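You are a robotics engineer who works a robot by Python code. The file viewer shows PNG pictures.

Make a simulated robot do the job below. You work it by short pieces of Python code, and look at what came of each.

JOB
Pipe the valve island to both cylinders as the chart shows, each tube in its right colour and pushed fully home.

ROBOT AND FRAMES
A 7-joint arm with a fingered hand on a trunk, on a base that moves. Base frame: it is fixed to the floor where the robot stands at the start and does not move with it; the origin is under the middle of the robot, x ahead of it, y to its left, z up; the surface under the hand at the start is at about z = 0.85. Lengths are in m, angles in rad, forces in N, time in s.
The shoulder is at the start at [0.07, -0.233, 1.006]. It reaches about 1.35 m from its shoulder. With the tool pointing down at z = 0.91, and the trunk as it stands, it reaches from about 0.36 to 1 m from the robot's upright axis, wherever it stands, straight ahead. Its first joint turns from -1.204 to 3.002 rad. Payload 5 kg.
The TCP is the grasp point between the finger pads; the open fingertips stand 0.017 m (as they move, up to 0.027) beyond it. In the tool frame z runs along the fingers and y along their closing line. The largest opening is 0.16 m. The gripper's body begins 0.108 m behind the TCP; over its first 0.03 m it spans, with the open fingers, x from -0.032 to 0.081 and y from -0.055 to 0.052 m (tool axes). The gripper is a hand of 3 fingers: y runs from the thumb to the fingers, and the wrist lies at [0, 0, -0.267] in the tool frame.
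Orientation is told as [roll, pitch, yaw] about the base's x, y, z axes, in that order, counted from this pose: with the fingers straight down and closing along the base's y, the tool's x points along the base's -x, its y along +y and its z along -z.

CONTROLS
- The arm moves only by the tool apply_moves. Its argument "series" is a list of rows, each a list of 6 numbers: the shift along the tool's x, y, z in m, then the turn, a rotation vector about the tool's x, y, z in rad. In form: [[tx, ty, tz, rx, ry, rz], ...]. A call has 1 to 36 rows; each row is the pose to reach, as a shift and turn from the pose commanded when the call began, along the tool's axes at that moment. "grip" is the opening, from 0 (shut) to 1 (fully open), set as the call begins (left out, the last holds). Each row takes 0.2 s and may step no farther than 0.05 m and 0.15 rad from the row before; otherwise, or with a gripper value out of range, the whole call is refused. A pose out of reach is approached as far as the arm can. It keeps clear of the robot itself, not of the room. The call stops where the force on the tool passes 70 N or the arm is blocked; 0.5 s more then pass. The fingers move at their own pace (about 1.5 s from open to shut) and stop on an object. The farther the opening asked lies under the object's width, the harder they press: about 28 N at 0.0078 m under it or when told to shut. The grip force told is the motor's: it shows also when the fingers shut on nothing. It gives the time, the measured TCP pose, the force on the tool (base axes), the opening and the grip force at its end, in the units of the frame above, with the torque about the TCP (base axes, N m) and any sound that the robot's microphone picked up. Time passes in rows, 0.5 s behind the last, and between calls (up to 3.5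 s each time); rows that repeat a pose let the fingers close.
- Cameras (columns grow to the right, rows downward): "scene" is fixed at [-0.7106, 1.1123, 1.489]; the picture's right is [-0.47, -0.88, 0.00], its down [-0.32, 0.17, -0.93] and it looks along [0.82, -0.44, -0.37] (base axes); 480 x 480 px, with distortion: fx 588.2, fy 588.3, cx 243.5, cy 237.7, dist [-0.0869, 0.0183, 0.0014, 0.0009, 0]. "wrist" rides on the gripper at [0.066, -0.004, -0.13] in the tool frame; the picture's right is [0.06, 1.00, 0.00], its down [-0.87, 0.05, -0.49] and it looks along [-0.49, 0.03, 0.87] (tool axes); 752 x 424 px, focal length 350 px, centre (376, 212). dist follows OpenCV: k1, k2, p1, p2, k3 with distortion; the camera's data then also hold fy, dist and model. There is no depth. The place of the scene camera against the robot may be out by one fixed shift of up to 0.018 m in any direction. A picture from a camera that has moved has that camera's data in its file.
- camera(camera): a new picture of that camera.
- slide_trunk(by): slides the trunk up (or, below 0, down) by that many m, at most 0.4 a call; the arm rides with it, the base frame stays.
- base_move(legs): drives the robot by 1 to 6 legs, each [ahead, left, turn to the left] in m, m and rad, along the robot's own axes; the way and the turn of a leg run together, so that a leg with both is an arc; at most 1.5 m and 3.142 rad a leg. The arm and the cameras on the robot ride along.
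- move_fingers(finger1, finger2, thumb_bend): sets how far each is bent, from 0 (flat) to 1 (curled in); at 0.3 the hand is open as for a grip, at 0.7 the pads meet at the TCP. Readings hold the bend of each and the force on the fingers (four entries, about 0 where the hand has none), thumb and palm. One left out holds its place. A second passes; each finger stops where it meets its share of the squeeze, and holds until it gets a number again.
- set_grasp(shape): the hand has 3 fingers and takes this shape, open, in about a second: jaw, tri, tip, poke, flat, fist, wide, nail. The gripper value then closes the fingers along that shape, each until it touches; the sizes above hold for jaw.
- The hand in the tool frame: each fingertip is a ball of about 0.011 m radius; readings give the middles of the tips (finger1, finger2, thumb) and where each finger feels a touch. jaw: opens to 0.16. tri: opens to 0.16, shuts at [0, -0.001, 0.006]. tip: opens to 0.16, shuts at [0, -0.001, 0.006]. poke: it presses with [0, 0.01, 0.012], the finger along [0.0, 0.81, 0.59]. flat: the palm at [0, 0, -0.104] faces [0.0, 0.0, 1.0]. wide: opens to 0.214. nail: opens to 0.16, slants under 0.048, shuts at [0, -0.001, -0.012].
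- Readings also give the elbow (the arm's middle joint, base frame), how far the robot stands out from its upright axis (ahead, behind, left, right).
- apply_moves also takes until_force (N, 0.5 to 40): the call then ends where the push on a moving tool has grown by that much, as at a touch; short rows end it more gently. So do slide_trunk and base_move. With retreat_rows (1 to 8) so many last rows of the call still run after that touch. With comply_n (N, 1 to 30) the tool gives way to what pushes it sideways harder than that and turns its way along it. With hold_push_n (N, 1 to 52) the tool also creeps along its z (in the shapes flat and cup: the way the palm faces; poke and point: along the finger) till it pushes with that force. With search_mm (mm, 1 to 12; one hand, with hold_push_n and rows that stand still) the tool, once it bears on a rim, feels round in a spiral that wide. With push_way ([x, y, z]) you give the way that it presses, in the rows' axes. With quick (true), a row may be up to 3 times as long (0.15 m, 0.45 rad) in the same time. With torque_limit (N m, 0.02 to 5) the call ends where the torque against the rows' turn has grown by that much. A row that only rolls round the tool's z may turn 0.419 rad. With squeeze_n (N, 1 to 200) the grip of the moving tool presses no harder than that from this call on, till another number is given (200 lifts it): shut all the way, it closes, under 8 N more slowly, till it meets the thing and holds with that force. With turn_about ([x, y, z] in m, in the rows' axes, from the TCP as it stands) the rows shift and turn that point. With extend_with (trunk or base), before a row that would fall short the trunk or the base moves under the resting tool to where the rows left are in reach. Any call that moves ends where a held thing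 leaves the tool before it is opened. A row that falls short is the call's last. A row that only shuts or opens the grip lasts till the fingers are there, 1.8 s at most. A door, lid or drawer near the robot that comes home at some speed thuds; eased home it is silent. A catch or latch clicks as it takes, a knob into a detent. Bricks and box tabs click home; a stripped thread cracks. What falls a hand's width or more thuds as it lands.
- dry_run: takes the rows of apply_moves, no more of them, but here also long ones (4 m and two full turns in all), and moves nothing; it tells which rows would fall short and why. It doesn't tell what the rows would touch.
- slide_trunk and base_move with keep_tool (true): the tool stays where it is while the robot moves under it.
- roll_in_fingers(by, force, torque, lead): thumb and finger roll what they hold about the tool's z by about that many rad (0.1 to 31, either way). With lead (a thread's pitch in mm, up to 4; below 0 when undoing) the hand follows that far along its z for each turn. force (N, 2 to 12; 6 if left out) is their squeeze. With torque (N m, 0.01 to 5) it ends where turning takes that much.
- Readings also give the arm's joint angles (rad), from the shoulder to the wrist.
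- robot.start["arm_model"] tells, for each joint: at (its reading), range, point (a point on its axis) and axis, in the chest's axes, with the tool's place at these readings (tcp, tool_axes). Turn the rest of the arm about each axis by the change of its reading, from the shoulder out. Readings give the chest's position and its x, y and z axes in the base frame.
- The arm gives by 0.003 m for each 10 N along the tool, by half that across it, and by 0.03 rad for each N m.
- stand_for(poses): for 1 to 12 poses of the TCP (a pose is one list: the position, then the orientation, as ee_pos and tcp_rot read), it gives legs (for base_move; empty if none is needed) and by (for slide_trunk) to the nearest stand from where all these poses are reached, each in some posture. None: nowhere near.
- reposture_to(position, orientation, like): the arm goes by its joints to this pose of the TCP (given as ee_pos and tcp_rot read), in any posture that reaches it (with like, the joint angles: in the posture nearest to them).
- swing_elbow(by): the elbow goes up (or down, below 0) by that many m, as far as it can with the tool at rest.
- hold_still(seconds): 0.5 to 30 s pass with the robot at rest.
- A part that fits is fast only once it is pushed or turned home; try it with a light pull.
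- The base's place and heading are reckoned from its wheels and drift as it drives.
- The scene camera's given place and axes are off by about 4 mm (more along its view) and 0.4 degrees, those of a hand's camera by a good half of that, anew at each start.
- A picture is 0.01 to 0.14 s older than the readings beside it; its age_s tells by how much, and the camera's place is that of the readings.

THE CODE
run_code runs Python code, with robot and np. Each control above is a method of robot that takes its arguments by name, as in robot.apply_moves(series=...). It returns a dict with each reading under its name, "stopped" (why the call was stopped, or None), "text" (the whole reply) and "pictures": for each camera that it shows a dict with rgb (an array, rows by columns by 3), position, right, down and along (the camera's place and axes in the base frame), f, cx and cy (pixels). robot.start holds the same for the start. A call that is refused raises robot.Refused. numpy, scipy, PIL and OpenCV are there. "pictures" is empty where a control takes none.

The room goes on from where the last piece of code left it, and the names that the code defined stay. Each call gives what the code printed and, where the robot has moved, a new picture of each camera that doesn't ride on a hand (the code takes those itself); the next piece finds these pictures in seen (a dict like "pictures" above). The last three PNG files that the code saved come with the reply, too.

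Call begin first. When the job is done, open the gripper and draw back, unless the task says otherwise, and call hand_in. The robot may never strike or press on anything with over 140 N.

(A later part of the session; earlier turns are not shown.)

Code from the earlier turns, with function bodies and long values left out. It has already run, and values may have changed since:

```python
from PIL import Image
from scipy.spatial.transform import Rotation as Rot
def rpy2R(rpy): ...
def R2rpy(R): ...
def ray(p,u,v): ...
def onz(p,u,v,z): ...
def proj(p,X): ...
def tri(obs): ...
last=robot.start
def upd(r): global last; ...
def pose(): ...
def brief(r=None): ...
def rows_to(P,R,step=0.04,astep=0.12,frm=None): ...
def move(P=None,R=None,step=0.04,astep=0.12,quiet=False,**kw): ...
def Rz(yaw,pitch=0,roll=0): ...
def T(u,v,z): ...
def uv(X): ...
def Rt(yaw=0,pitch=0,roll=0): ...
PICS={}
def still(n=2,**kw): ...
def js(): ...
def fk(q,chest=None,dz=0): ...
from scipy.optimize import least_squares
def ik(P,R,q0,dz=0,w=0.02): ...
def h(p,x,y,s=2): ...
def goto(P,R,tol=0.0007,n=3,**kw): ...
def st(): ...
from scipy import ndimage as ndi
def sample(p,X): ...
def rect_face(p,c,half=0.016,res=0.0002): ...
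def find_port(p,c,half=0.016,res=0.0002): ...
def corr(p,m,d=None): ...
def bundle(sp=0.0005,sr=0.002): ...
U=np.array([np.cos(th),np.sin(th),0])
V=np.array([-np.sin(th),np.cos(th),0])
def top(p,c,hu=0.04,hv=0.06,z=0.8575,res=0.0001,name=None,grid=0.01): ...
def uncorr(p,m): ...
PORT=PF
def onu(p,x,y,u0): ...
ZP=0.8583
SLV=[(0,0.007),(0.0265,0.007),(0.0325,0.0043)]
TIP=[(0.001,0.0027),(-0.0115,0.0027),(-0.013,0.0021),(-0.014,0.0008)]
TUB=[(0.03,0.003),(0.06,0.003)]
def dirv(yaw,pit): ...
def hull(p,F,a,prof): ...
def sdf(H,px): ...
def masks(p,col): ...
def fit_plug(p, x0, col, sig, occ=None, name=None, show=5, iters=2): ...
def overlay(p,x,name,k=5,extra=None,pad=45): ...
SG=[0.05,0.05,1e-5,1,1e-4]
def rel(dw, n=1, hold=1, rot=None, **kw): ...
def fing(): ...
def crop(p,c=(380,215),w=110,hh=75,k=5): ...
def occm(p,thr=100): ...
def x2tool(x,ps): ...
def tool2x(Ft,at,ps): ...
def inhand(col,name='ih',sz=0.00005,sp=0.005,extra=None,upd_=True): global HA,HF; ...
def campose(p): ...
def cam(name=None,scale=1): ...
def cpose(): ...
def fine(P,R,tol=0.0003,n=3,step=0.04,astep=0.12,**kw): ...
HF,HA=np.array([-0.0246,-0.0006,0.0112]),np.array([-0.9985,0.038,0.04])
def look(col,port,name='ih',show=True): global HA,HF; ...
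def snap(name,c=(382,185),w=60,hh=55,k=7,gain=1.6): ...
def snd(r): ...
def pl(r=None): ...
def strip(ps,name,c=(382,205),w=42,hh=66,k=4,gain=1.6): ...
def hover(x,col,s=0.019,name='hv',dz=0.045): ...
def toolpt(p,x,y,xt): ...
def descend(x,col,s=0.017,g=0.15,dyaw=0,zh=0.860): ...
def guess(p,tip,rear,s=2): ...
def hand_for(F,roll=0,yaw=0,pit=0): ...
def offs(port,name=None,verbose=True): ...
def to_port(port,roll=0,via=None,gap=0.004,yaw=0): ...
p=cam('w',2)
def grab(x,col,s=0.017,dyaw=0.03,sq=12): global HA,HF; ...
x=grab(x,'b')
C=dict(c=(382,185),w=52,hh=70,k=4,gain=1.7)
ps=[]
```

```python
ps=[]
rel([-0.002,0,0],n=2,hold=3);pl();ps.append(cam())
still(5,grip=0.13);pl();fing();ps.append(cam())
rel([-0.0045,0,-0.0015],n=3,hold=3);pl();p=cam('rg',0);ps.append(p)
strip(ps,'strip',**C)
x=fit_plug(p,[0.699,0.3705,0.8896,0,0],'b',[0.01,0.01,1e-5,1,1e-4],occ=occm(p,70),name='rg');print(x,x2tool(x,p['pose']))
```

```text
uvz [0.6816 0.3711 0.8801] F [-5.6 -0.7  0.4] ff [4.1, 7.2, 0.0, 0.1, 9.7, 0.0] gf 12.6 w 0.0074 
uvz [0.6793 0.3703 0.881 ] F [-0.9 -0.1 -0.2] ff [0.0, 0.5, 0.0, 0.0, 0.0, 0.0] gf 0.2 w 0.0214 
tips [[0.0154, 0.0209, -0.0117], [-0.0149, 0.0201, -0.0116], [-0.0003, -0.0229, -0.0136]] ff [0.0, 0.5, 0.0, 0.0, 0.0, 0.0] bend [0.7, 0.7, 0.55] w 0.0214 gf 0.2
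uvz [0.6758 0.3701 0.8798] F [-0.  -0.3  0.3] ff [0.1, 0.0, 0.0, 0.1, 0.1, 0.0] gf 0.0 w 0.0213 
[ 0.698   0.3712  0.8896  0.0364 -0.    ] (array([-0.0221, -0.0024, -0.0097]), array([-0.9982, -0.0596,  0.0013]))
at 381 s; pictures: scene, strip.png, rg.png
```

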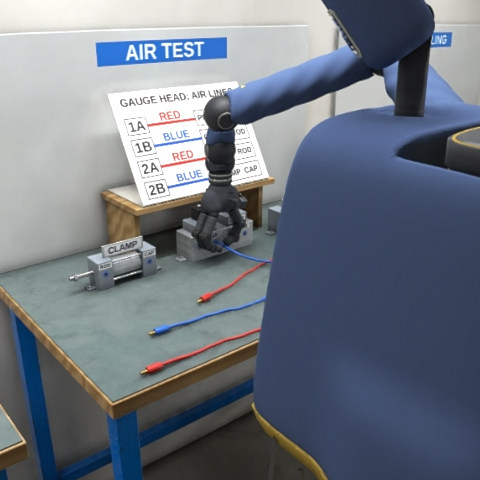

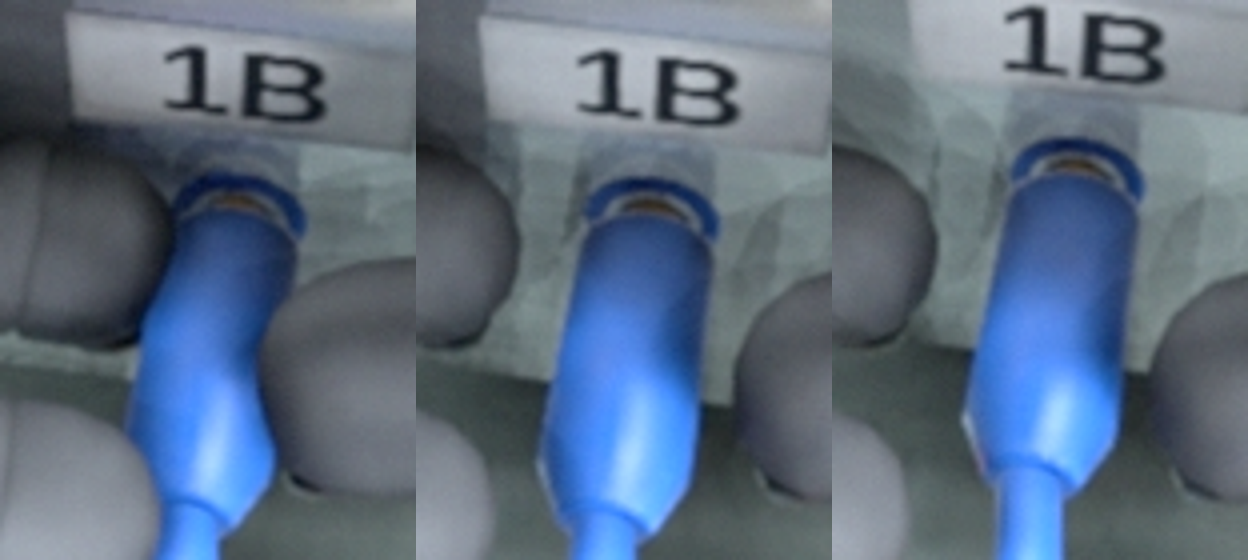

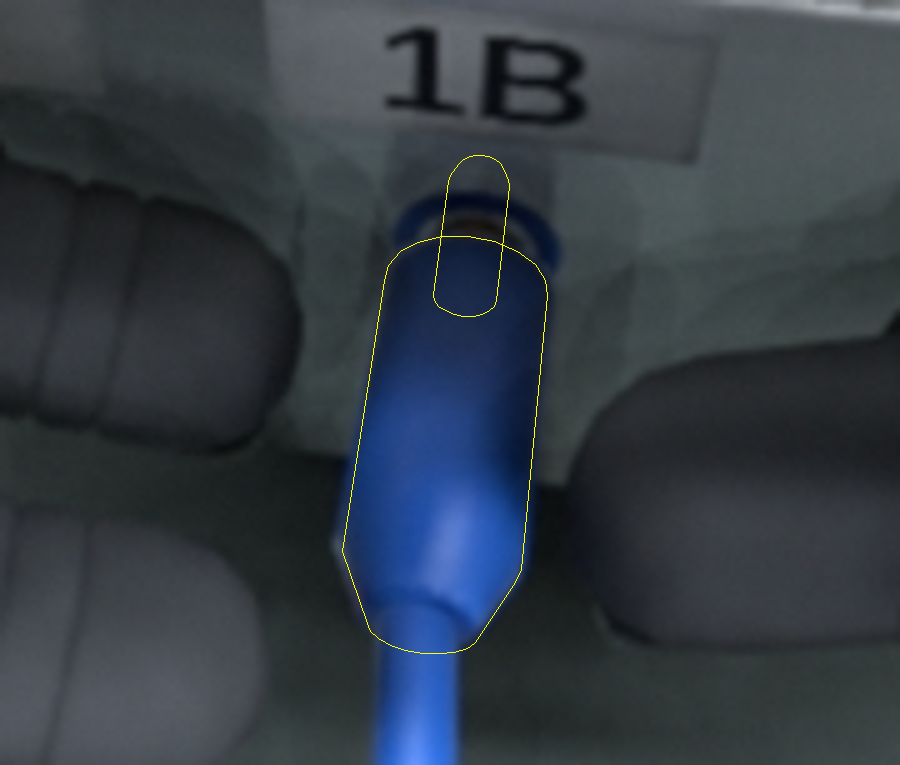

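```python
def pinch_pose(port,gap,sc=0.020,psi=0.25,pb=0.06,roll=0):
    R=Rot.from_rotvec(U*roll).as_matrix()@Rot.from_rotvec(-V*pb).as_matrix()@Rt(psi)
    return T(*(PORT[port]-[gap+sc,0,0]))-R@np.array([-0.0075,-0.001,-0.0118]),R
def portfix(port):
    # sideways error of the pose reading, from the ring's upper arc being unreliable -> use label-free mean of readings
    return (cpose()[0]+pose()[0])/2
P,R=pinch_pose('B1',0.005);print(uv(P))
rows=rows_to(P,R,0.002,0.04,frm=(portfix('B1'),cpose()[1]))
upd(robot.apply_moves(series=rows+[rows[-1]]*2,until_force=4));pl();st();ps=[cam()]
still(7,grip=0.0,squeeze_n=15);pl();fing();print(last.get('touch'));ps.append(cam())
strip(ps,'strip',c=(382,190),w=80,hh=80,k=4,gain=1.7)
```

```text
[0.6716 0.3696 0.8774]
uvz [0.6701 0.3696 0.8771] F [-0.2 -0.1  0.4] ff [0.0, 0.0, 0.0, 0.0, 0.0, 0.0] gf 0.1 w 0.0213 
uvz [0.6701 0.3696 0.8771] rpy [-0.013  -0.059   0.2419] F [-0.1513 -0.0916  0.44  ] w 0.0213 gf 0.1 q [2.012, 0.658, -2.149, 1.923, -1.159, 0.162, 0.969]
uvz [0.6699 0.3701 0.8771] F [-1.   0.   0.1] ff [0.0, 6.0, 0.0, 0.0, 14.8, 0.0] gf 15.5 w 0.0047 
tips [[0.0154, 0.0083, -0.0119], [-0.0153, 0.0119, -0.0115], [0.0007, -0.0168, -0.0128]] ff [0.0, 6.0, 0.0, 0.0, 14.8, 0.0] bend [0.75, 0.74, 0.58] w 0.0047 gf 15.5
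[None, [-0.0138, 0.0043, -0.0116], [-0.0023, -0.0087, -0.014]]
at 384 s; pictures: scene, strip.png
```

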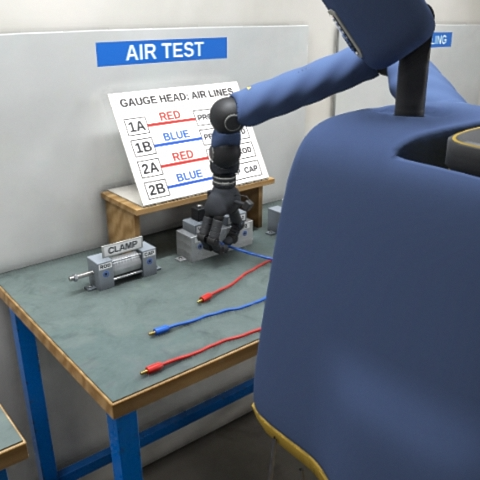

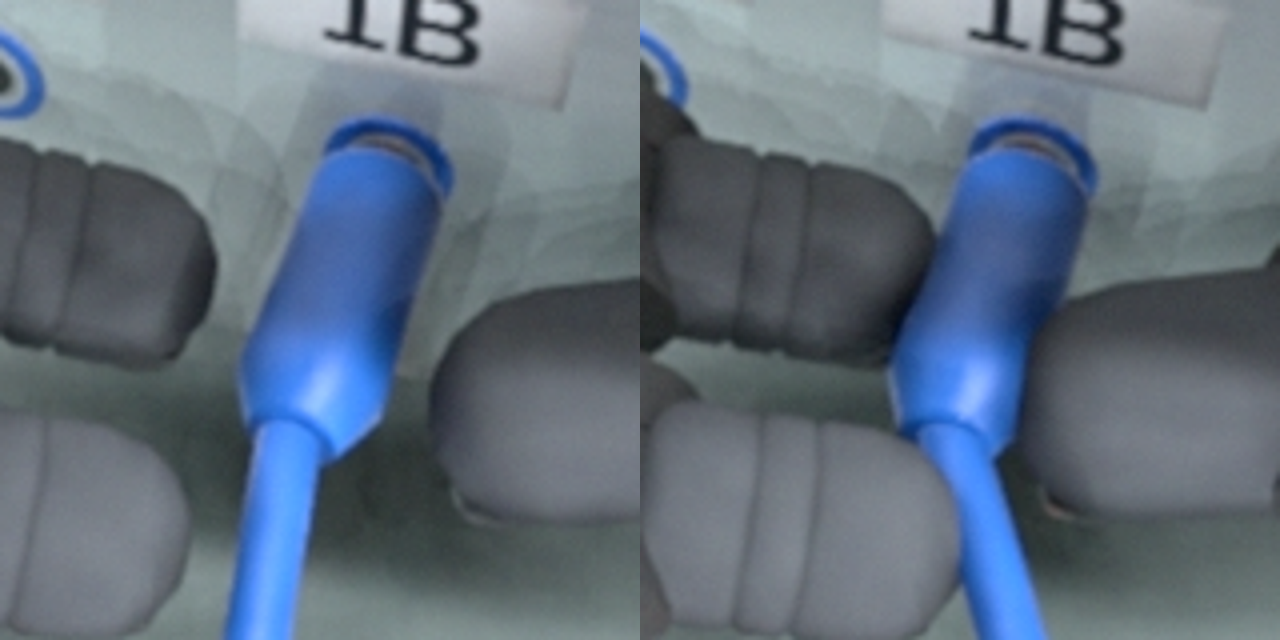

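```python
def pushsteps(n,step=0.0015,fmax=22,name='strip',C=dict(c=(388,180),w=42,hh=65,k=4,gain=1.7)):
    ps=[]
    for i in range(n):
        F=uv(last.get('mean force',last['wrist_force']))
        r=rel([step,np.clip(F[1]*0.00015,-0.0004,0.0004),np.clip(F[2]*0.00015,-0.0004,0.0004)],n=2,hold=2);pl();ps.append(cam())
        if uv(last.get('mean force',last['wrist_force']))[0]<-fmax or r['stopped']: break
    idx=np.unique(np.round(np.linspace(0,len(ps)-1,5)).astype(int))
    strip([ps[i] for i in idx],name,**C);print(last.get('touch'))
    return ps
ps=pushsteps(8)
```

```text
uvz [0.6702 0.3699 0.8774] F [-4.8 -1.   0. ] ff [0.1, 6.5, 0.0, 0.1, 15.1, 0.0] gf 14.7 w 0.0044 
uvz [0.6705 0.3699 0.8767] F [-7.5 -2.   0.4] ff [0.1, 7.1, 0.1, 0.0, 15.9, 0.0] gf 15.0 w 0.0039 
uvz [0.674  0.3687 0.878 ] F [-10.2  -0.8  -0.3] ff [0.0, 7.6, 0.0, 0.0, 15.4, 0.0] gf 15.2 w 0.004 
uvz [0.6763 0.3687 0.8763] F [-8.9 -1.6  0.2] ff [0.1, 7.3, 0.1, 0.1, 16.1, 0.0] gf 15.2 w 0.0035 
uvz [0.6767 0.3686 0.8763] F [-8.9 -1.3 -0.4] ff [0.1, 7.7, 0.0, 0.0, 15.9, 0.0] gf 14.8 w 0.0035 
uvz [0.678  0.3695 0.8777] F [-9.  -1.3 -0. ] ff [0.2, 7.7, 0.0, 0.0, 15.8, 0.0] gf 15.0 w 0.0035 
    ['heard: snap']
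uvz [0.6784 0.3698 0.8773] F [-13.3  -1.2   1.4] ff [0.3, 7.5, 0.1, 0.1, 15.9, 0.1] gf 15.0 w 0.0035 
uvz [0.6785 0.3699 0.8765] F [-16.5  -0.    1.1] ff [0.6, 8.1, 0.0, 0.0, 15.6, 0.0] gf 14.9 w 0.0035 
[[0.0059, 0.0058, -0.0111], [-0.0136, 0.0054, -0.011], [-0.0024, -0.0075, -0.0134]]
at 392 s; pictures: scene, strip.png
```

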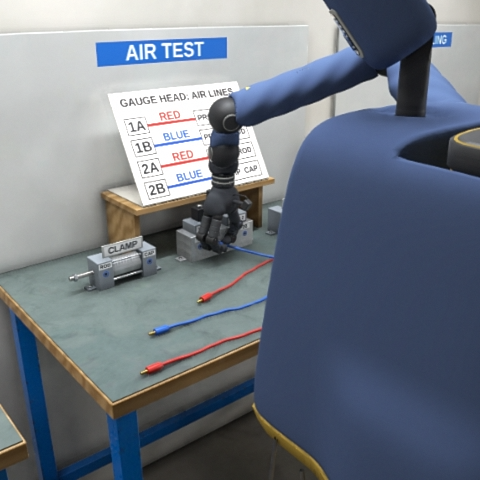

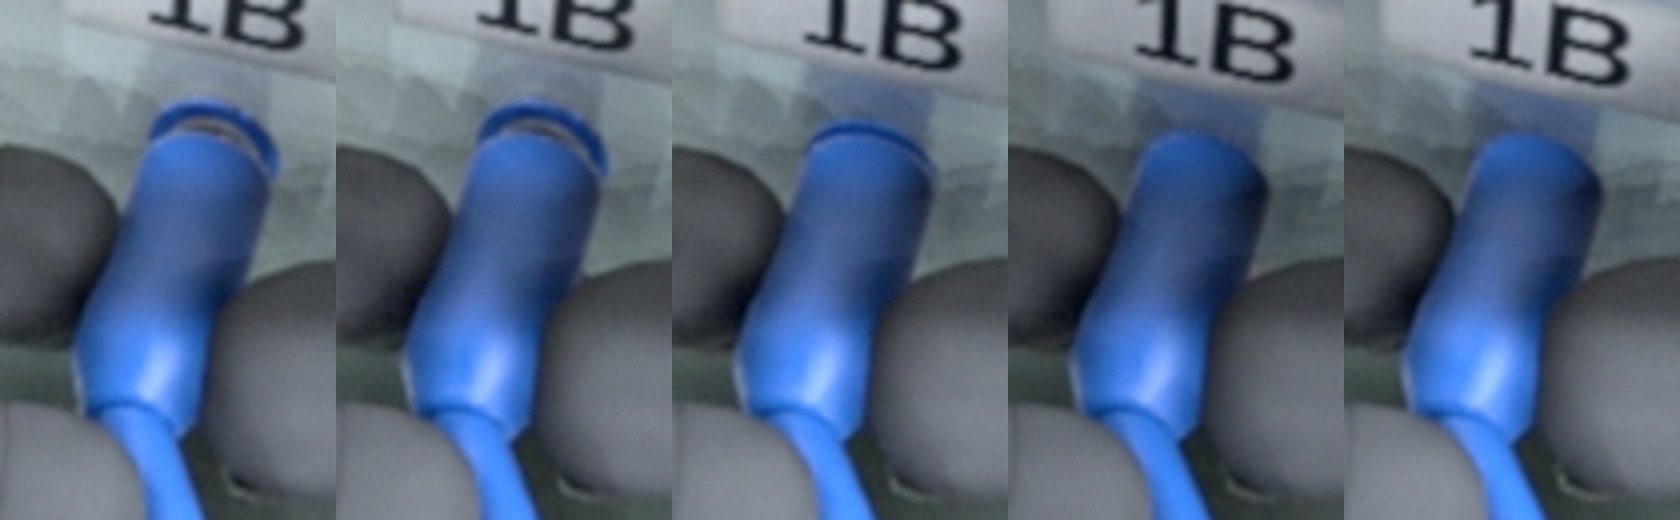

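```python
def pull_release(name='strip',g=0.13,C=dict(c=(388,180),w=42,hh=65,k=4,gain=1.7)):
    ps=[cam()]
    for i in range(10):
        F=uv(last.get('mean force',last['wrist_force']))
        if F[0]>3.5: break
        r=rel([-0.002 if F[0]<-4 else -0.001,0,0],n=1,hold=2)
    pl();ps.append(cam())
    F=uv(last.get('mean force',last['wrist_force']))
    rel([F[0]*0.0003,0,0],n=1,hold=1)
    still(5,grip=g);pl();ps.append(cam())
    strip(ps,name,**C)
pull_release()
rel([-0.012,0,0.0],n=3,hold=0)
rel([-0.01,0,0.05],n=5,hold=0);pl()
move(T(0.60,0.33,1.0),Rt(0),quiet=True,grip=0.8);still(2);p=cam('w',2)
```

```text
uvz [0.6771 0.3686 0.8764] F [ 5.5  0.5 -0.1] ff [0.0, 8.0, 0.1, 0.0, 15.5, 0.0] gf 14.9 w 0.0036 
uvz [0.6766 0.3687 0.8778] F [ 0.7 -0.2 -0. ] ff [0.1, 0.1, 0.0, 0.0, 0.1, 0.0] gf 0.0 w 0.0216 
uvz [0.6541 0.368  0.9265] F [ 0.3 -0.1  0.7] ff [0.0, 0.0, 0.0, 0.0, 0.0, 0.0] gf 0.0 w 0.0216
at 403 s; pictures: scene, strip.png, w.png
```

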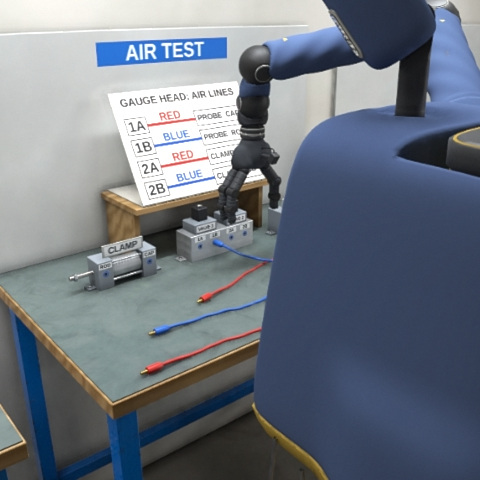

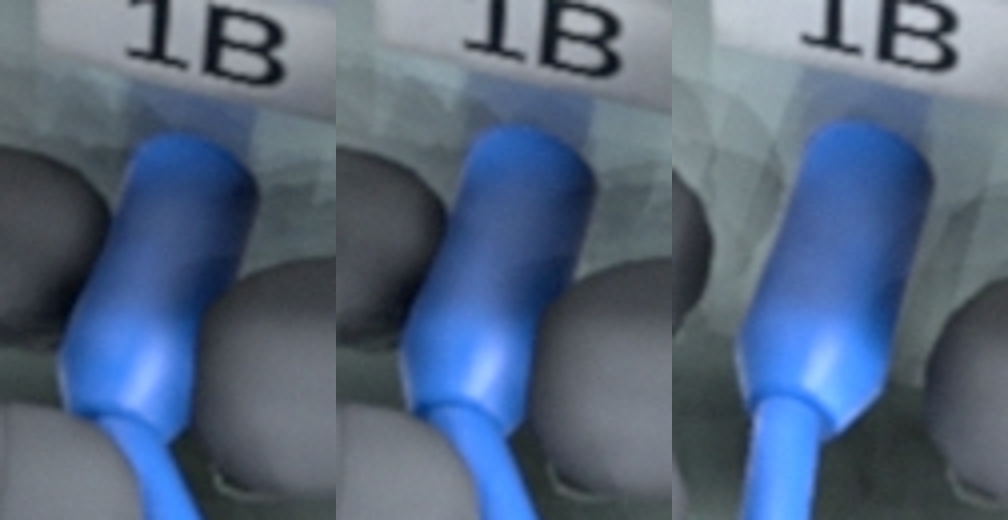

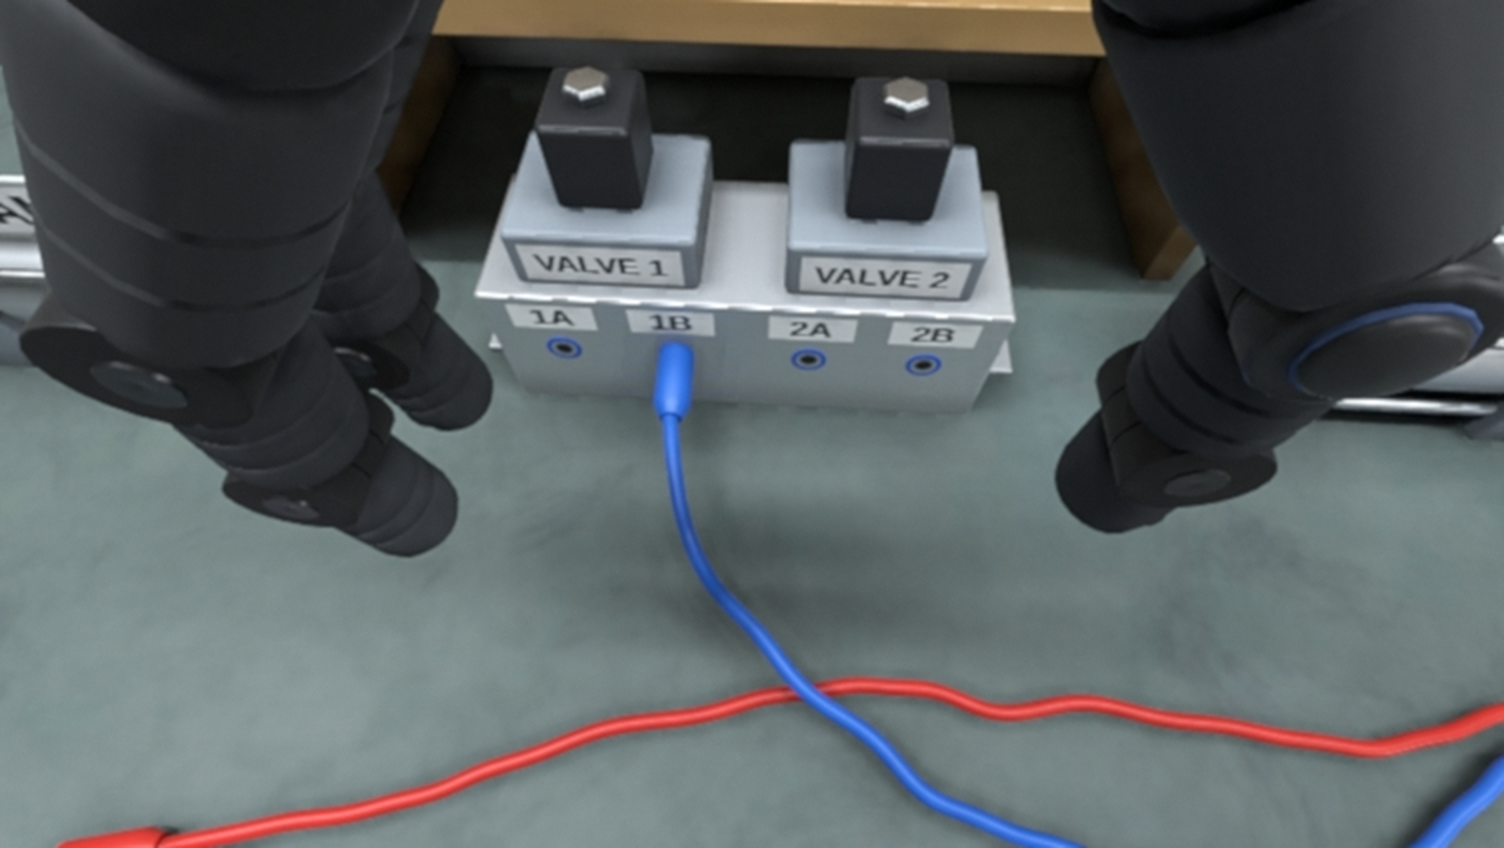

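```python
move(T(0.51,0.53,0.93),Rt(1.65),quiet=True,grip=0.15)
x=hover(np.array([0.504,0.553,ZP,1.65,0]),'r',s=0.017,dz=0.035)
p=cam('w',1)
```

```text
plug [ 0.5054  0.5554  0.8583  1.7877 -0.    ]
at 407 s; pictures: scene, hv.png, w.png
```

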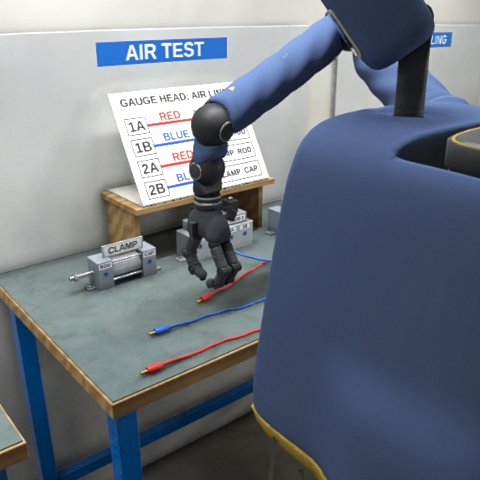

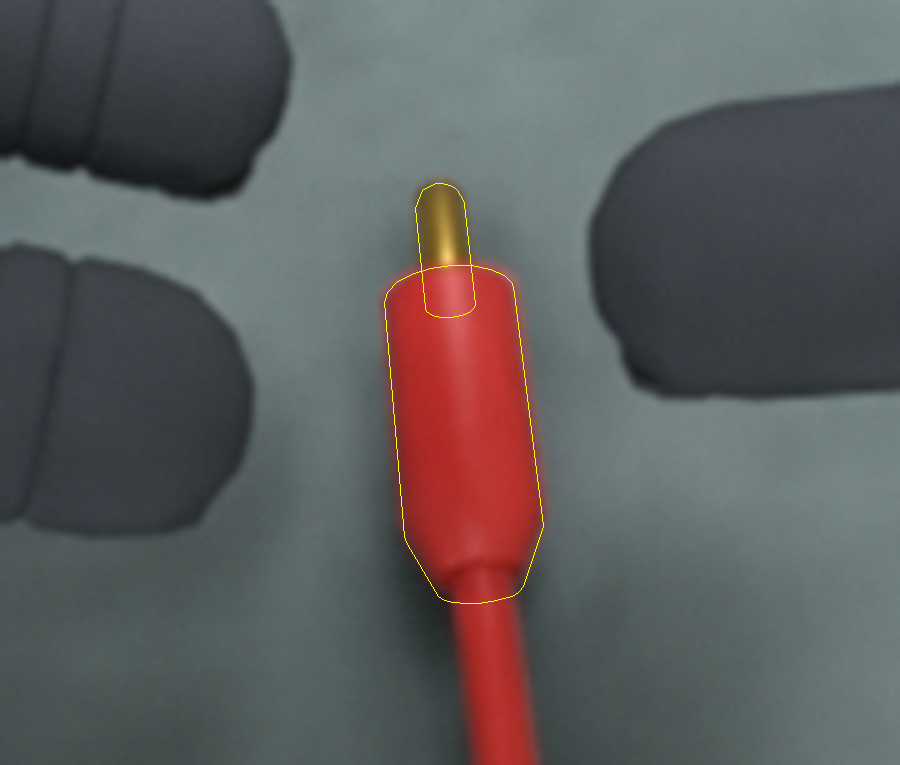

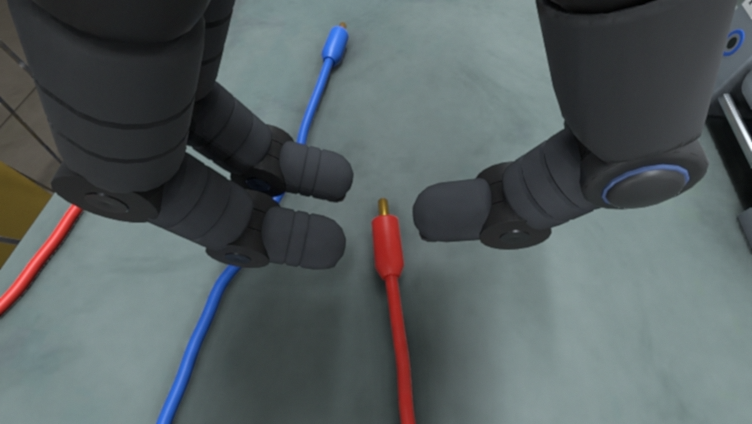

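```python
x=grab(x,'r')
rel([0,0,0.035],n=3,hold=0)
P,R=hand_for(PORT['A1']-[0.014,0,0],-0.33)
print(robot.dry_run(series=rows_to(P,R,0.05,0.15))['text'])
to_port('A1',roll=-0.33,via=(T(0.57,0.46,0.90),Rt(0.8)))
Image.fromarray(PICS['off']['rgb']).save('w.png')
```

```text
corr [ -1.2813  -1.4416   1.7688   0.7708  -0.7743 -10.1402]
corr [-0.3244 -0.2411  0.4412  1.4578  3.2348 -0.0414]
uvz [0.5102 0.541  0.8489] F [0.2 0.  2.3] ff [1.0, 0.6, 0.0, 0.0, 0.8, 0.0] gf 0.2 w 0.024 
tool F [-16.8312  -0.636   -9.4056]
uvz [0.5107 0.5412 0.8484] F [-0.3 -0.3  2.5] ff [1.9, 3.1, 0.1, 0.0, 4.2, 0.1] gf 5.1 w 0.0098 
on bench [-16.786   -1.8046  -9.8559] [-0.9981 -0.0619  0.0038]
uvz [0.5087 0.5415 0.8557] F [-0.  -0.3 -0.2] ff [3.3, 3.9, 0.0, 0.1, 7.9, 0.0] gf 8.1 w 0.0072 
tips [[0.0147, 0.0136, -0.012], [-0.015, 0.0136, -0.0109], [0.0003, -0.0167, -0.0131]] ff [3.3, 3.9, 0.0, 0.1, 7.9, 0.0] bend [0.73, 0.73, 0.59] w 0.0072 gf 8.1
[[0.012, 0.0055, -0.01], [-0.0144, 0.0054, -0.0089], [-0.0015, -0.008, -0.0096]]
plug x [ 0.5063  0.5575  0.8636  1.7496 -0.002 ] | tool F [-16.7939  -1.9788  -9.0002] yaw -0.074 pitch -0.004
every row is in reach
fingertips at the last pose, as now bent (base frame): [[0.558, 0.554, 0.889], [0.587, 0.563, 0.887], [0.58, 0.531, 0.899]]
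uvz [0.6461 0.4174 0.8833] F [ 0.4 -0.1 -0. ] ff [3.3, 4.1, 0.1, 0.0, 7.0, 0.0] gf 8.2 w 0.0068 
q 0.90 tip-port mm [-25.9   0.5   3.1] axis [ 1.    -0.003 -0.003]
q 0.89 tip-port mm [-11.4   0.3  -1.3] axis [ 1.    -0.003 -0.001]
q 0.77 tip-port mm [-3.2 -0.4 -0.7] axis [ 1.    -0.004 -0.001]
q 0.76 tip-port mm [-4.4  0.3  0.2] axis [ 1.    -0.    -0.002]
uvz [0.6684 0.4169 0.8815] F [-0.1  0.1  0. ] ff [3.3, 4.0, 0.1, 0.0, 6.8, 0.1] gf 9.0 w 0.0067
at 433 s; pictures: scene, ih.png, al.png, w.png
```

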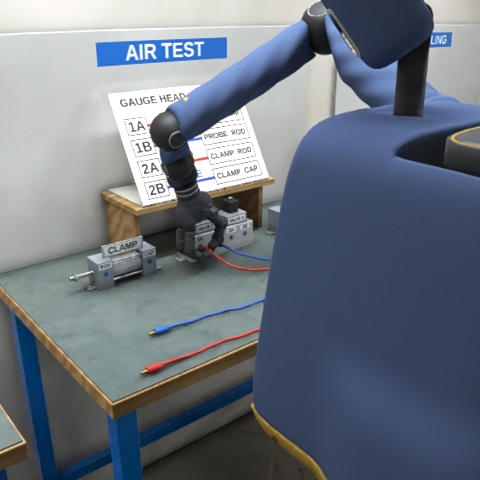

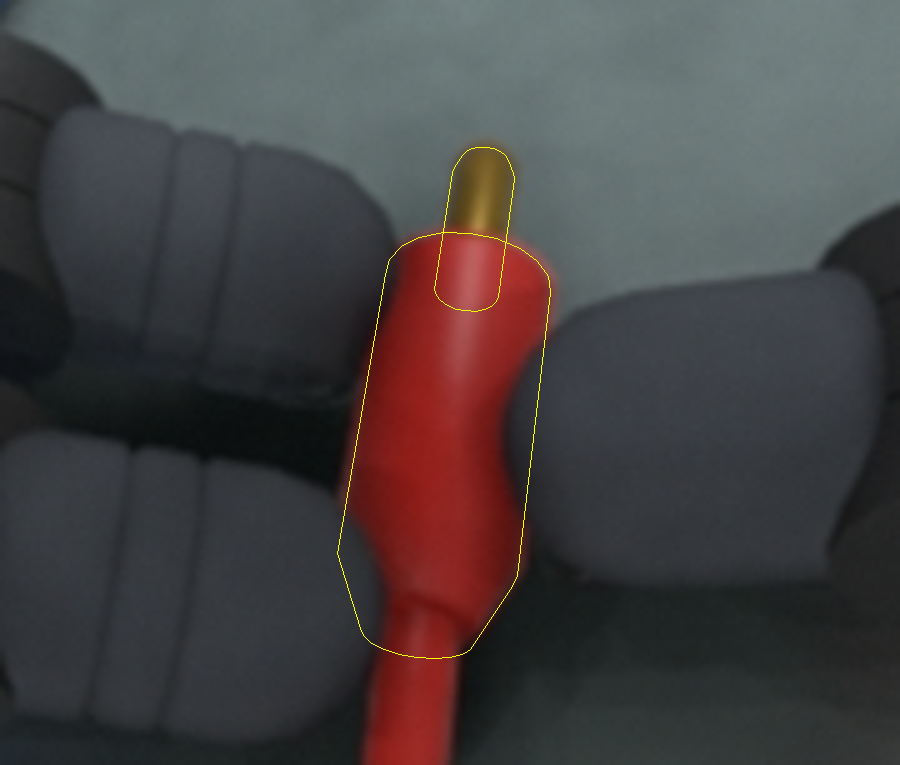

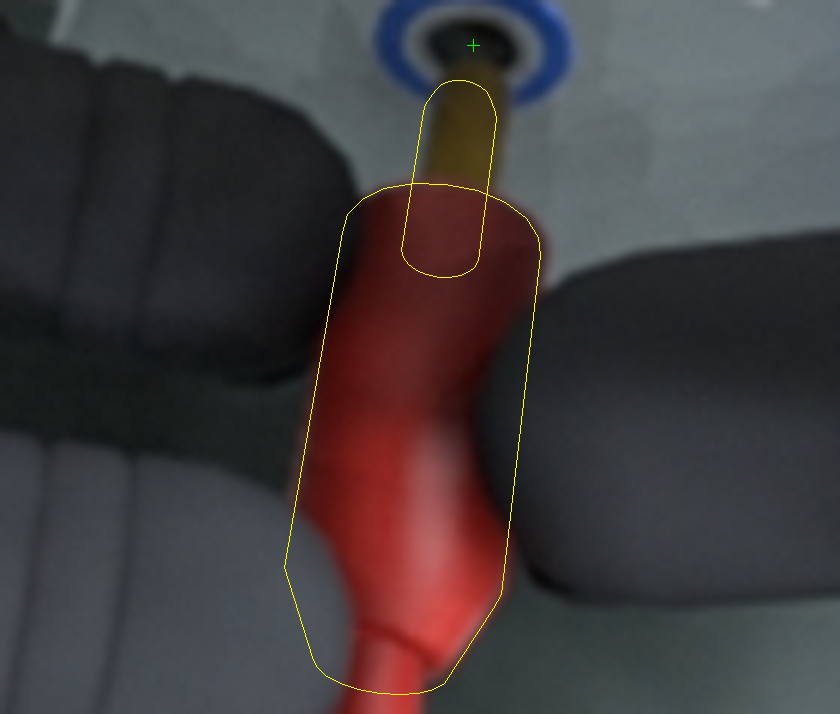

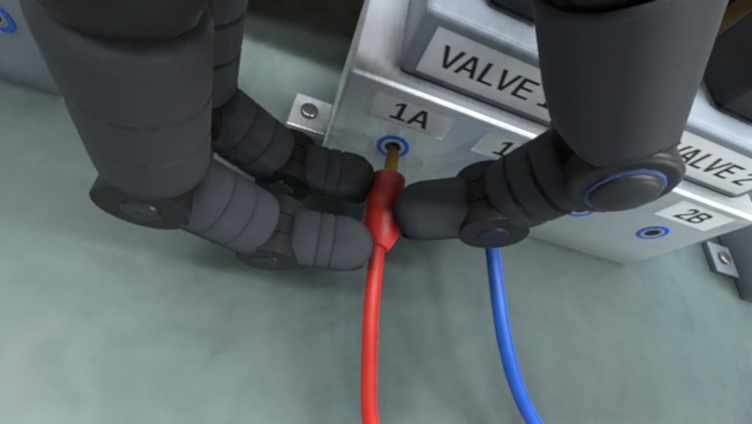

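```python
def refit(p,col,port=None,name=None):
    # plug pose in the tool frame: mid-sleeve point stays nearly put, yaw and pitch are free
    global HF,HA
    ms,mt=masks(p,col);occ=occm(p,75)
    if port is not None and col=='b':
        f=find_port(p,PORT[port],half=0.012);yy,xx=np.mgrid[:424,:752]
        occ=occ|((np.hypot(xx-f[0][0],(yy-f[0][1])/0.75)<19)&(mt<0.2))
    P,R=p['pose'];m0=HM.copy()
    def get(y):
        a=np.array([-np.cos(y[3])*np.cos(y[4]),np.sin(y[3])*np.cos(y[4]),-np.sin(y[4])]);return y[:3]+0.015*a,a
    y=np.r_[HF-0.015*HA,np.arctan2(HA[1],-HA[0]),-np.arcsin(HA[2])]
    for soft,pad in [(1.5,10),(0.6,5)]:
        Ft,at=get(y);H=hull(p,P+R@Ft,R@at,[(-0.014,0.004),(0,0.007),(0.028,0.007)])
        lo=np.maximum(H.min_bound-pad,0).astype(int);hi=(H.max_bound+pad).astype(int)
        xx,yy=np.meshgrid(np.arange(lo[0],hi[0]),np.arange(lo[1],hi[1]));px=np.c_[xx.ravel(),yy.ravel()]
        px=px[(sdf(H,px)<pad)&~occ[px[:,1],px[:,0]]];g=max(soft*1.5-0.9,0.01)
        a1=ndi.gaussian_filter(ms,g)[px[:,1],px[:,0]];a2=ndi.gaussian_filter(mt,g)[px[:,1],px[:,0]]
        def f(y):
            Ft,at=get(y);F=P+R@Ft;a=R@at
            ds=np.minimum(sdf(hull(p,F,a,SLV),px),sdf(hull(p,F,a,TUB),px));dt=np.maximum(sdf(hull(p,F,a,TIP),px),-ds)
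            m1=1/(1+np.exp(np.clip(ds/soft,-30,30)));m2=1/(1+np.exp(np.clip(dt/soft,-30,30)))
            return np.r_[m1-a1,2*(m2-a2),(y[:3]-m0)/[0.00008,0.001,0.00008]]
        y=least_squares(f,y,x_scale=[1e-3]*3+[0.03]*2,max_nfev=25).x
    HF,HA=get(y);print('mid',y[:3]*1000,'yaw %.3f pitch %.3f'%tuple(y[3:]),'tip',(HF+0.014*HA)*1000)
    if name: overlay(p,tool2x(HF,HA,p['pose']),name,6,pad=35)
HM=HF-0.015*HA
refit(PICS['ih'],'r');refit(PICS['off'],'r',name='rf')
```

```text
mid [-1.846  -0.7682 -9.0668] yaw -0.085 pitch -0.003 tip [-30.7414  -3.2273  -8.9735]
mid [-1.8481 -1.5566 -9.0432] yaw -0.072 pitch 0.046 tip [-30.742   -3.6508 -10.3699]
at 433 s; pictures: rf.png
```

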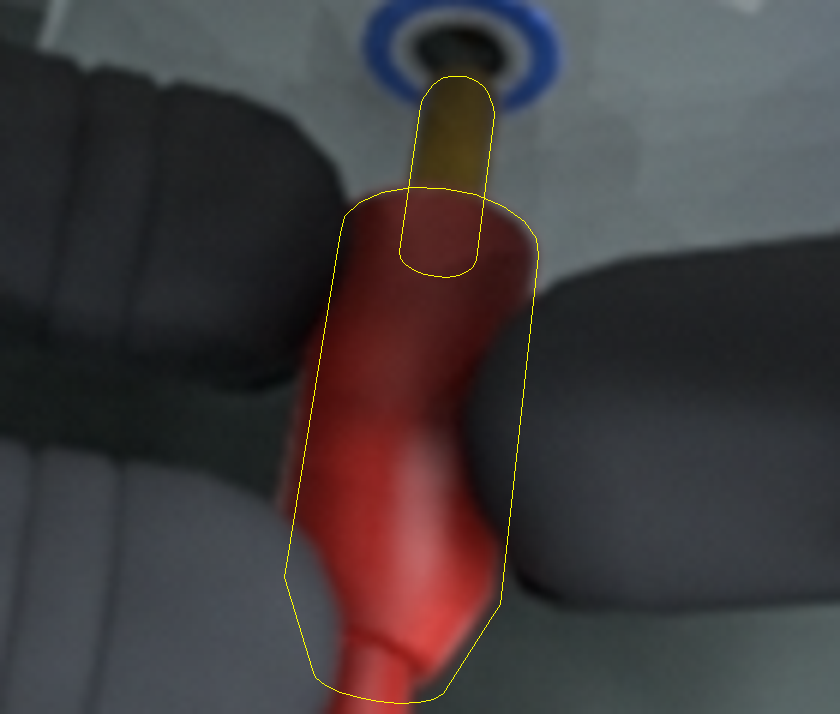

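```python
def enter(port,col,gap=0.004):
    for i in range(2):
        e,p,c=offs(port)
        if i and max(abs(e[1]),abs(e[2]))<0.0007: break
        rel([-gap-e[0],-e[1],-e[2]],n=2,hold=2)
    ps=[cam()]
    r=rel([0.0085,0,0],n=13,hold=0,until_force=3);still(3);pl();ps.append(cam());offs(port)
    strip(ps,'strip',c=(388,180),w=52,hh=70,k=5,gain=1.7)
enter('A1','r')
```

```text
q 0.76 tip-port mm [-4.3  0.2  1.7] axis [0.999 0.018 0.044]
q 0.79 tip-port mm [-3.9 -0.3  0.1] axis [0.999 0.015 0.044]
uvz [0.6734 0.4171 0.8787] F [-1.6  0.8  0.8] ff [5.3, 6.3, 0.0, 0.1, 10.7, 0.0] gf 11.6 w 0.0053 
q 0.63 tip-port mm [ 1.8 -0.1  0.1] axis [0.999 0.015 0.044]
at 437 s; pictures: scene, strip.png
```

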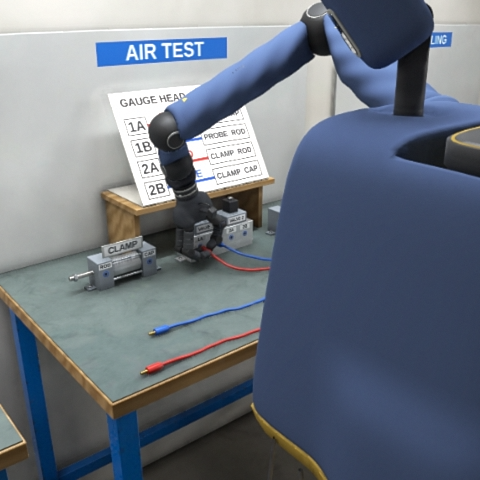

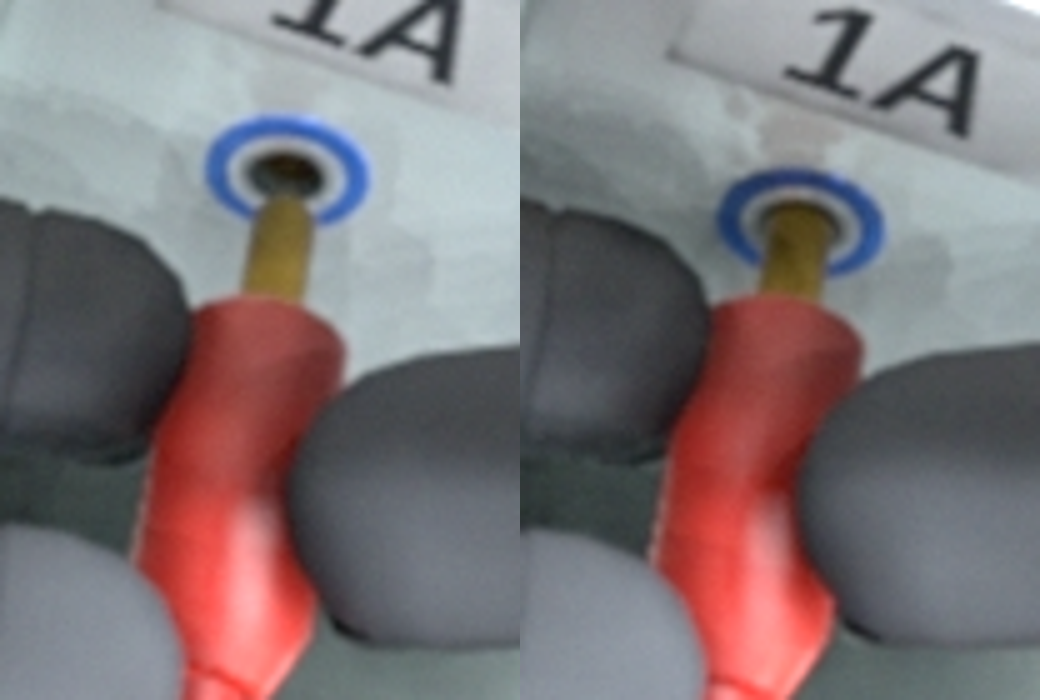

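```python
r=rel([0.001,0.0004,0.0012],n=2,hold=1);pl()
ps=pushsteps(5,fmax=8.5)
```

```text
uvz [0.6756 0.416  0.88  ] F [-2.8  0.4 -0.6] ff [6.0, 5.4, 0.1, 0.1, 9.4, 0.1] gf 12.0 w 0.0055 
uvz [0.6753 0.4166 0.8792] F [-5.9 -0.   0.1] ff [6.0, 6.1, 0.0, 0.1, 10.2, 0.1] gf 11.9 w 0.0054 
uvz [0.6756 0.4169 0.8793] F [-6.9 -0.  -0.4] ff [6.6, 5.6, 0.0, 0.0, 10.6, 0.0] gf 11.7 w 0.0054 
uvz [0.6768 0.4171 0.8804] F [-10.1   0.1   1. ] ff [7.2, 5.9, 0.0, 0.0, 10.8, 0.0] gf 12.3 w 0.0054 
[[0.0103, 0.0054, -0.0053], [-0.0138, 0.005, -0.0094], [-0.0024, -0.0078, -0.0086]]
at 441 s; pictures: scene, strip.png
```

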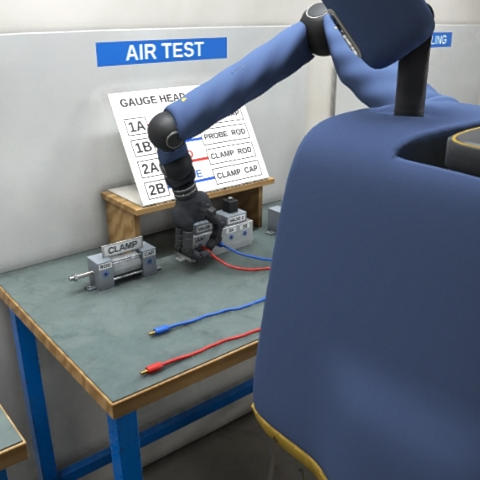

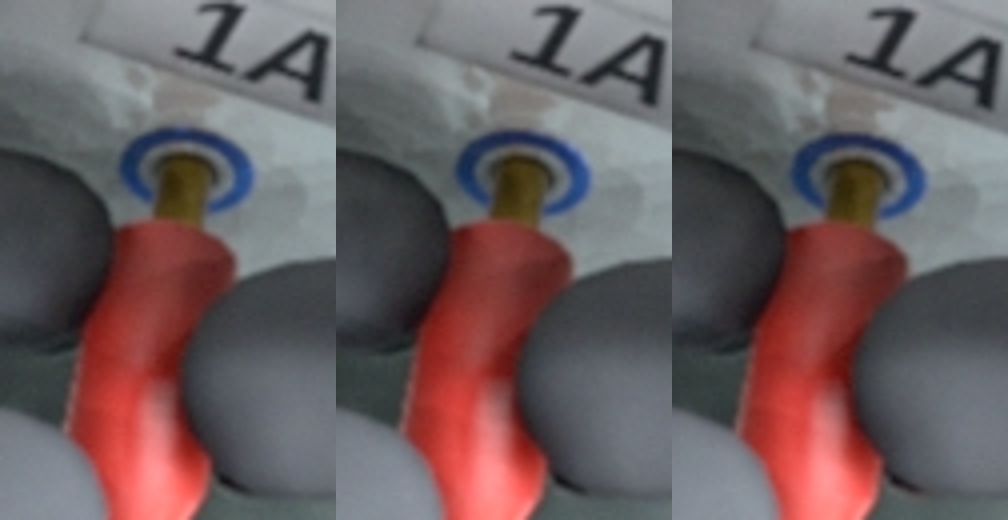

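```python
ps=[]
rel([-0.0028,0,0],n=2,hold=2);pl();ps.append(cam())
tipT=HF+0.012*HA
def swing(a,n=4,**kw):
    # pitch the plug nose-down by a about its tip
    P,R=pose();rv=np.array([0,1.,0])*a
    s=np.sign(((R@Rot.from_rotvec(rv).as_matrix()@HA)-(R@HA))[2]*-np.sign(a))
    rows=[[0,0,0]+list(map(float,rv*s*(i+1)/n)) for i in range(n)]
    return upd(robot.apply_moves(series=rows+[rows[-1]]*2,turn_about=list(map(float,tipT)),**kw))
for a in [0.07,0.07]:
    swing(a);pl();print(last['tcp_rot'],last['torque'],last.get('touch'));ps.append(cam())
strip(ps,'strip',c=(388,190),w=52,hh=75,k=5,gain=1.7)
```

```text
uvz [0.6765 0.4174 0.8808] F [-4.9 -0.2  0. ] ff [5.9, 5.4, 0.0, 0.0, 10.3, 0.0] gf 12.4 w 0.0049 
uvz [0.6743 0.4179 0.8823] F [-3.  -0.1 -0.5] ff [6.1, 5.4, 0.0, 0.0, 10.3, 0.0] gf 12.7 w 0.005 
[-0.328, 0.093, 0.248] [0.03, 0.0, 0.0] [[0.0099, 0.0072, -0.004], [-0.0139, 0.0053, -0.0099], [-0.0015, -0.0079, -0.0078]]
uvz [0.6756 0.418  0.8844] F [-1.   1.   0.2] ff [4.9, 6.4, 0.0, 0.1, 9.0, 0.1] gf 8.7 w 0.005 
[-0.329, 0.152, 0.232] [0.01, -0.01, 0.02] [[0.0099, 0.0056, -0.0032], [-0.0144, 0.0043, -0.0097], [-0.0025, -0.007, -0.0077]]
at 445 s; pictures: scene, strip.png
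```

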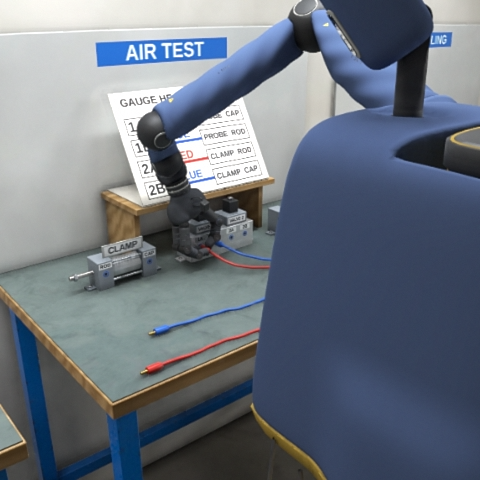

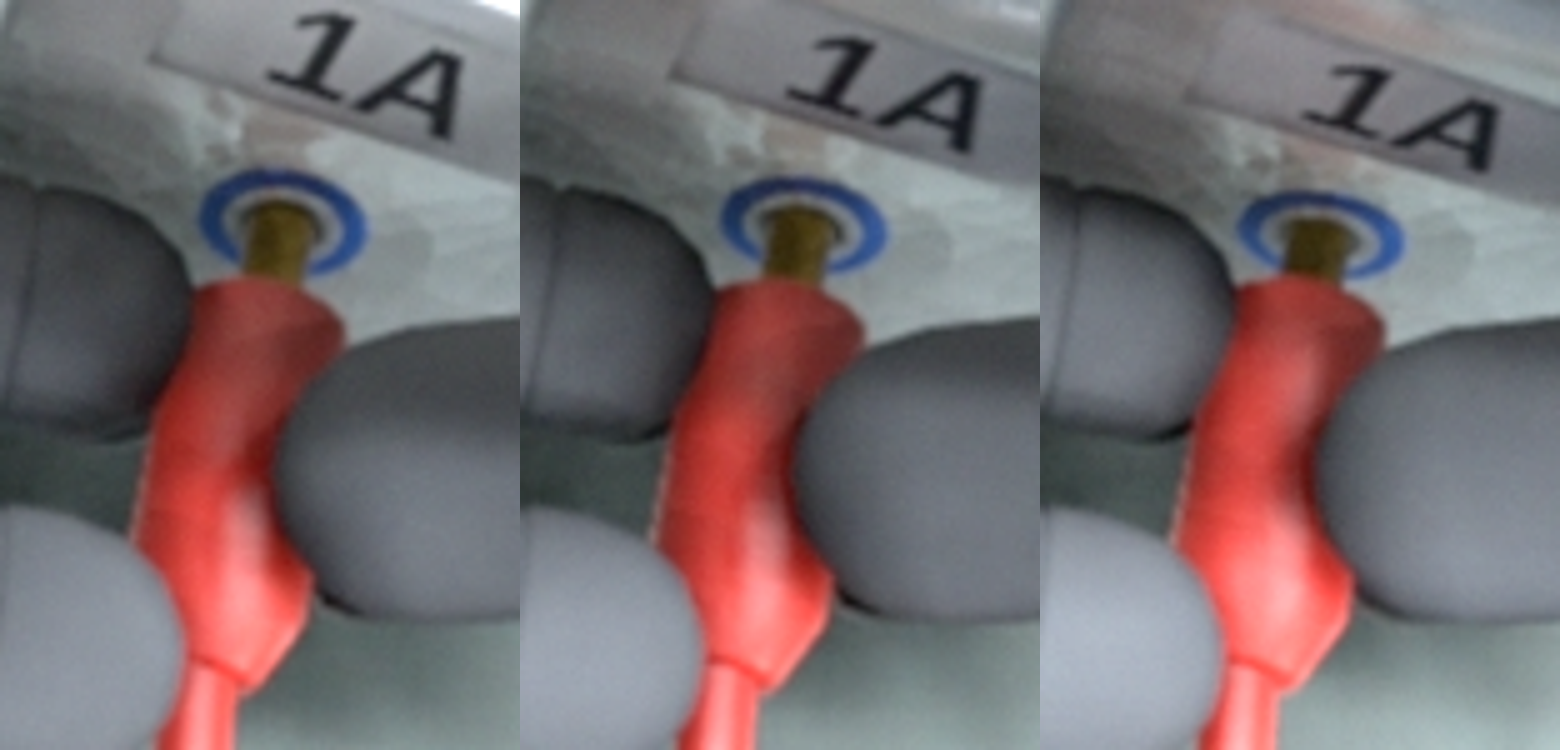

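```python
ps=pushsteps(4,fmax=6.5);offs('A1')
```

```text
uvz [0.6758 0.4183 0.8841] F [-2.3  0.6  0.7] ff [5.3, 6.5, 0.0, 0.0, 10.9, 0.0] gf 11.8 w 0.0049 
uvz [0.6777 0.4185 0.8838] F [-4.6  0.6 -0.8] ff [5.7, 6.4, 0.1, 0.0, 10.8, 0.0] gf 11.9 w 0.0049 
uvz [0.6782 0.4171 0.8843] F [-9.   0.9 -0.5] ff [6.2, 8.5, 0.0, 0.1, 10.4, 0.0] gf 11.8 w 0.0046 
[[0.0095, 0.0057, -0.003], [-0.0171, 0.0082, -0.0116], [-0.0013, -0.008, -0.0077]]
q 0.42 tip-port mm [7.2 1.1 1.2] axis [ 0.996 -0.029 -0.089]
at 449 s; pictures: scene, strip.png
```

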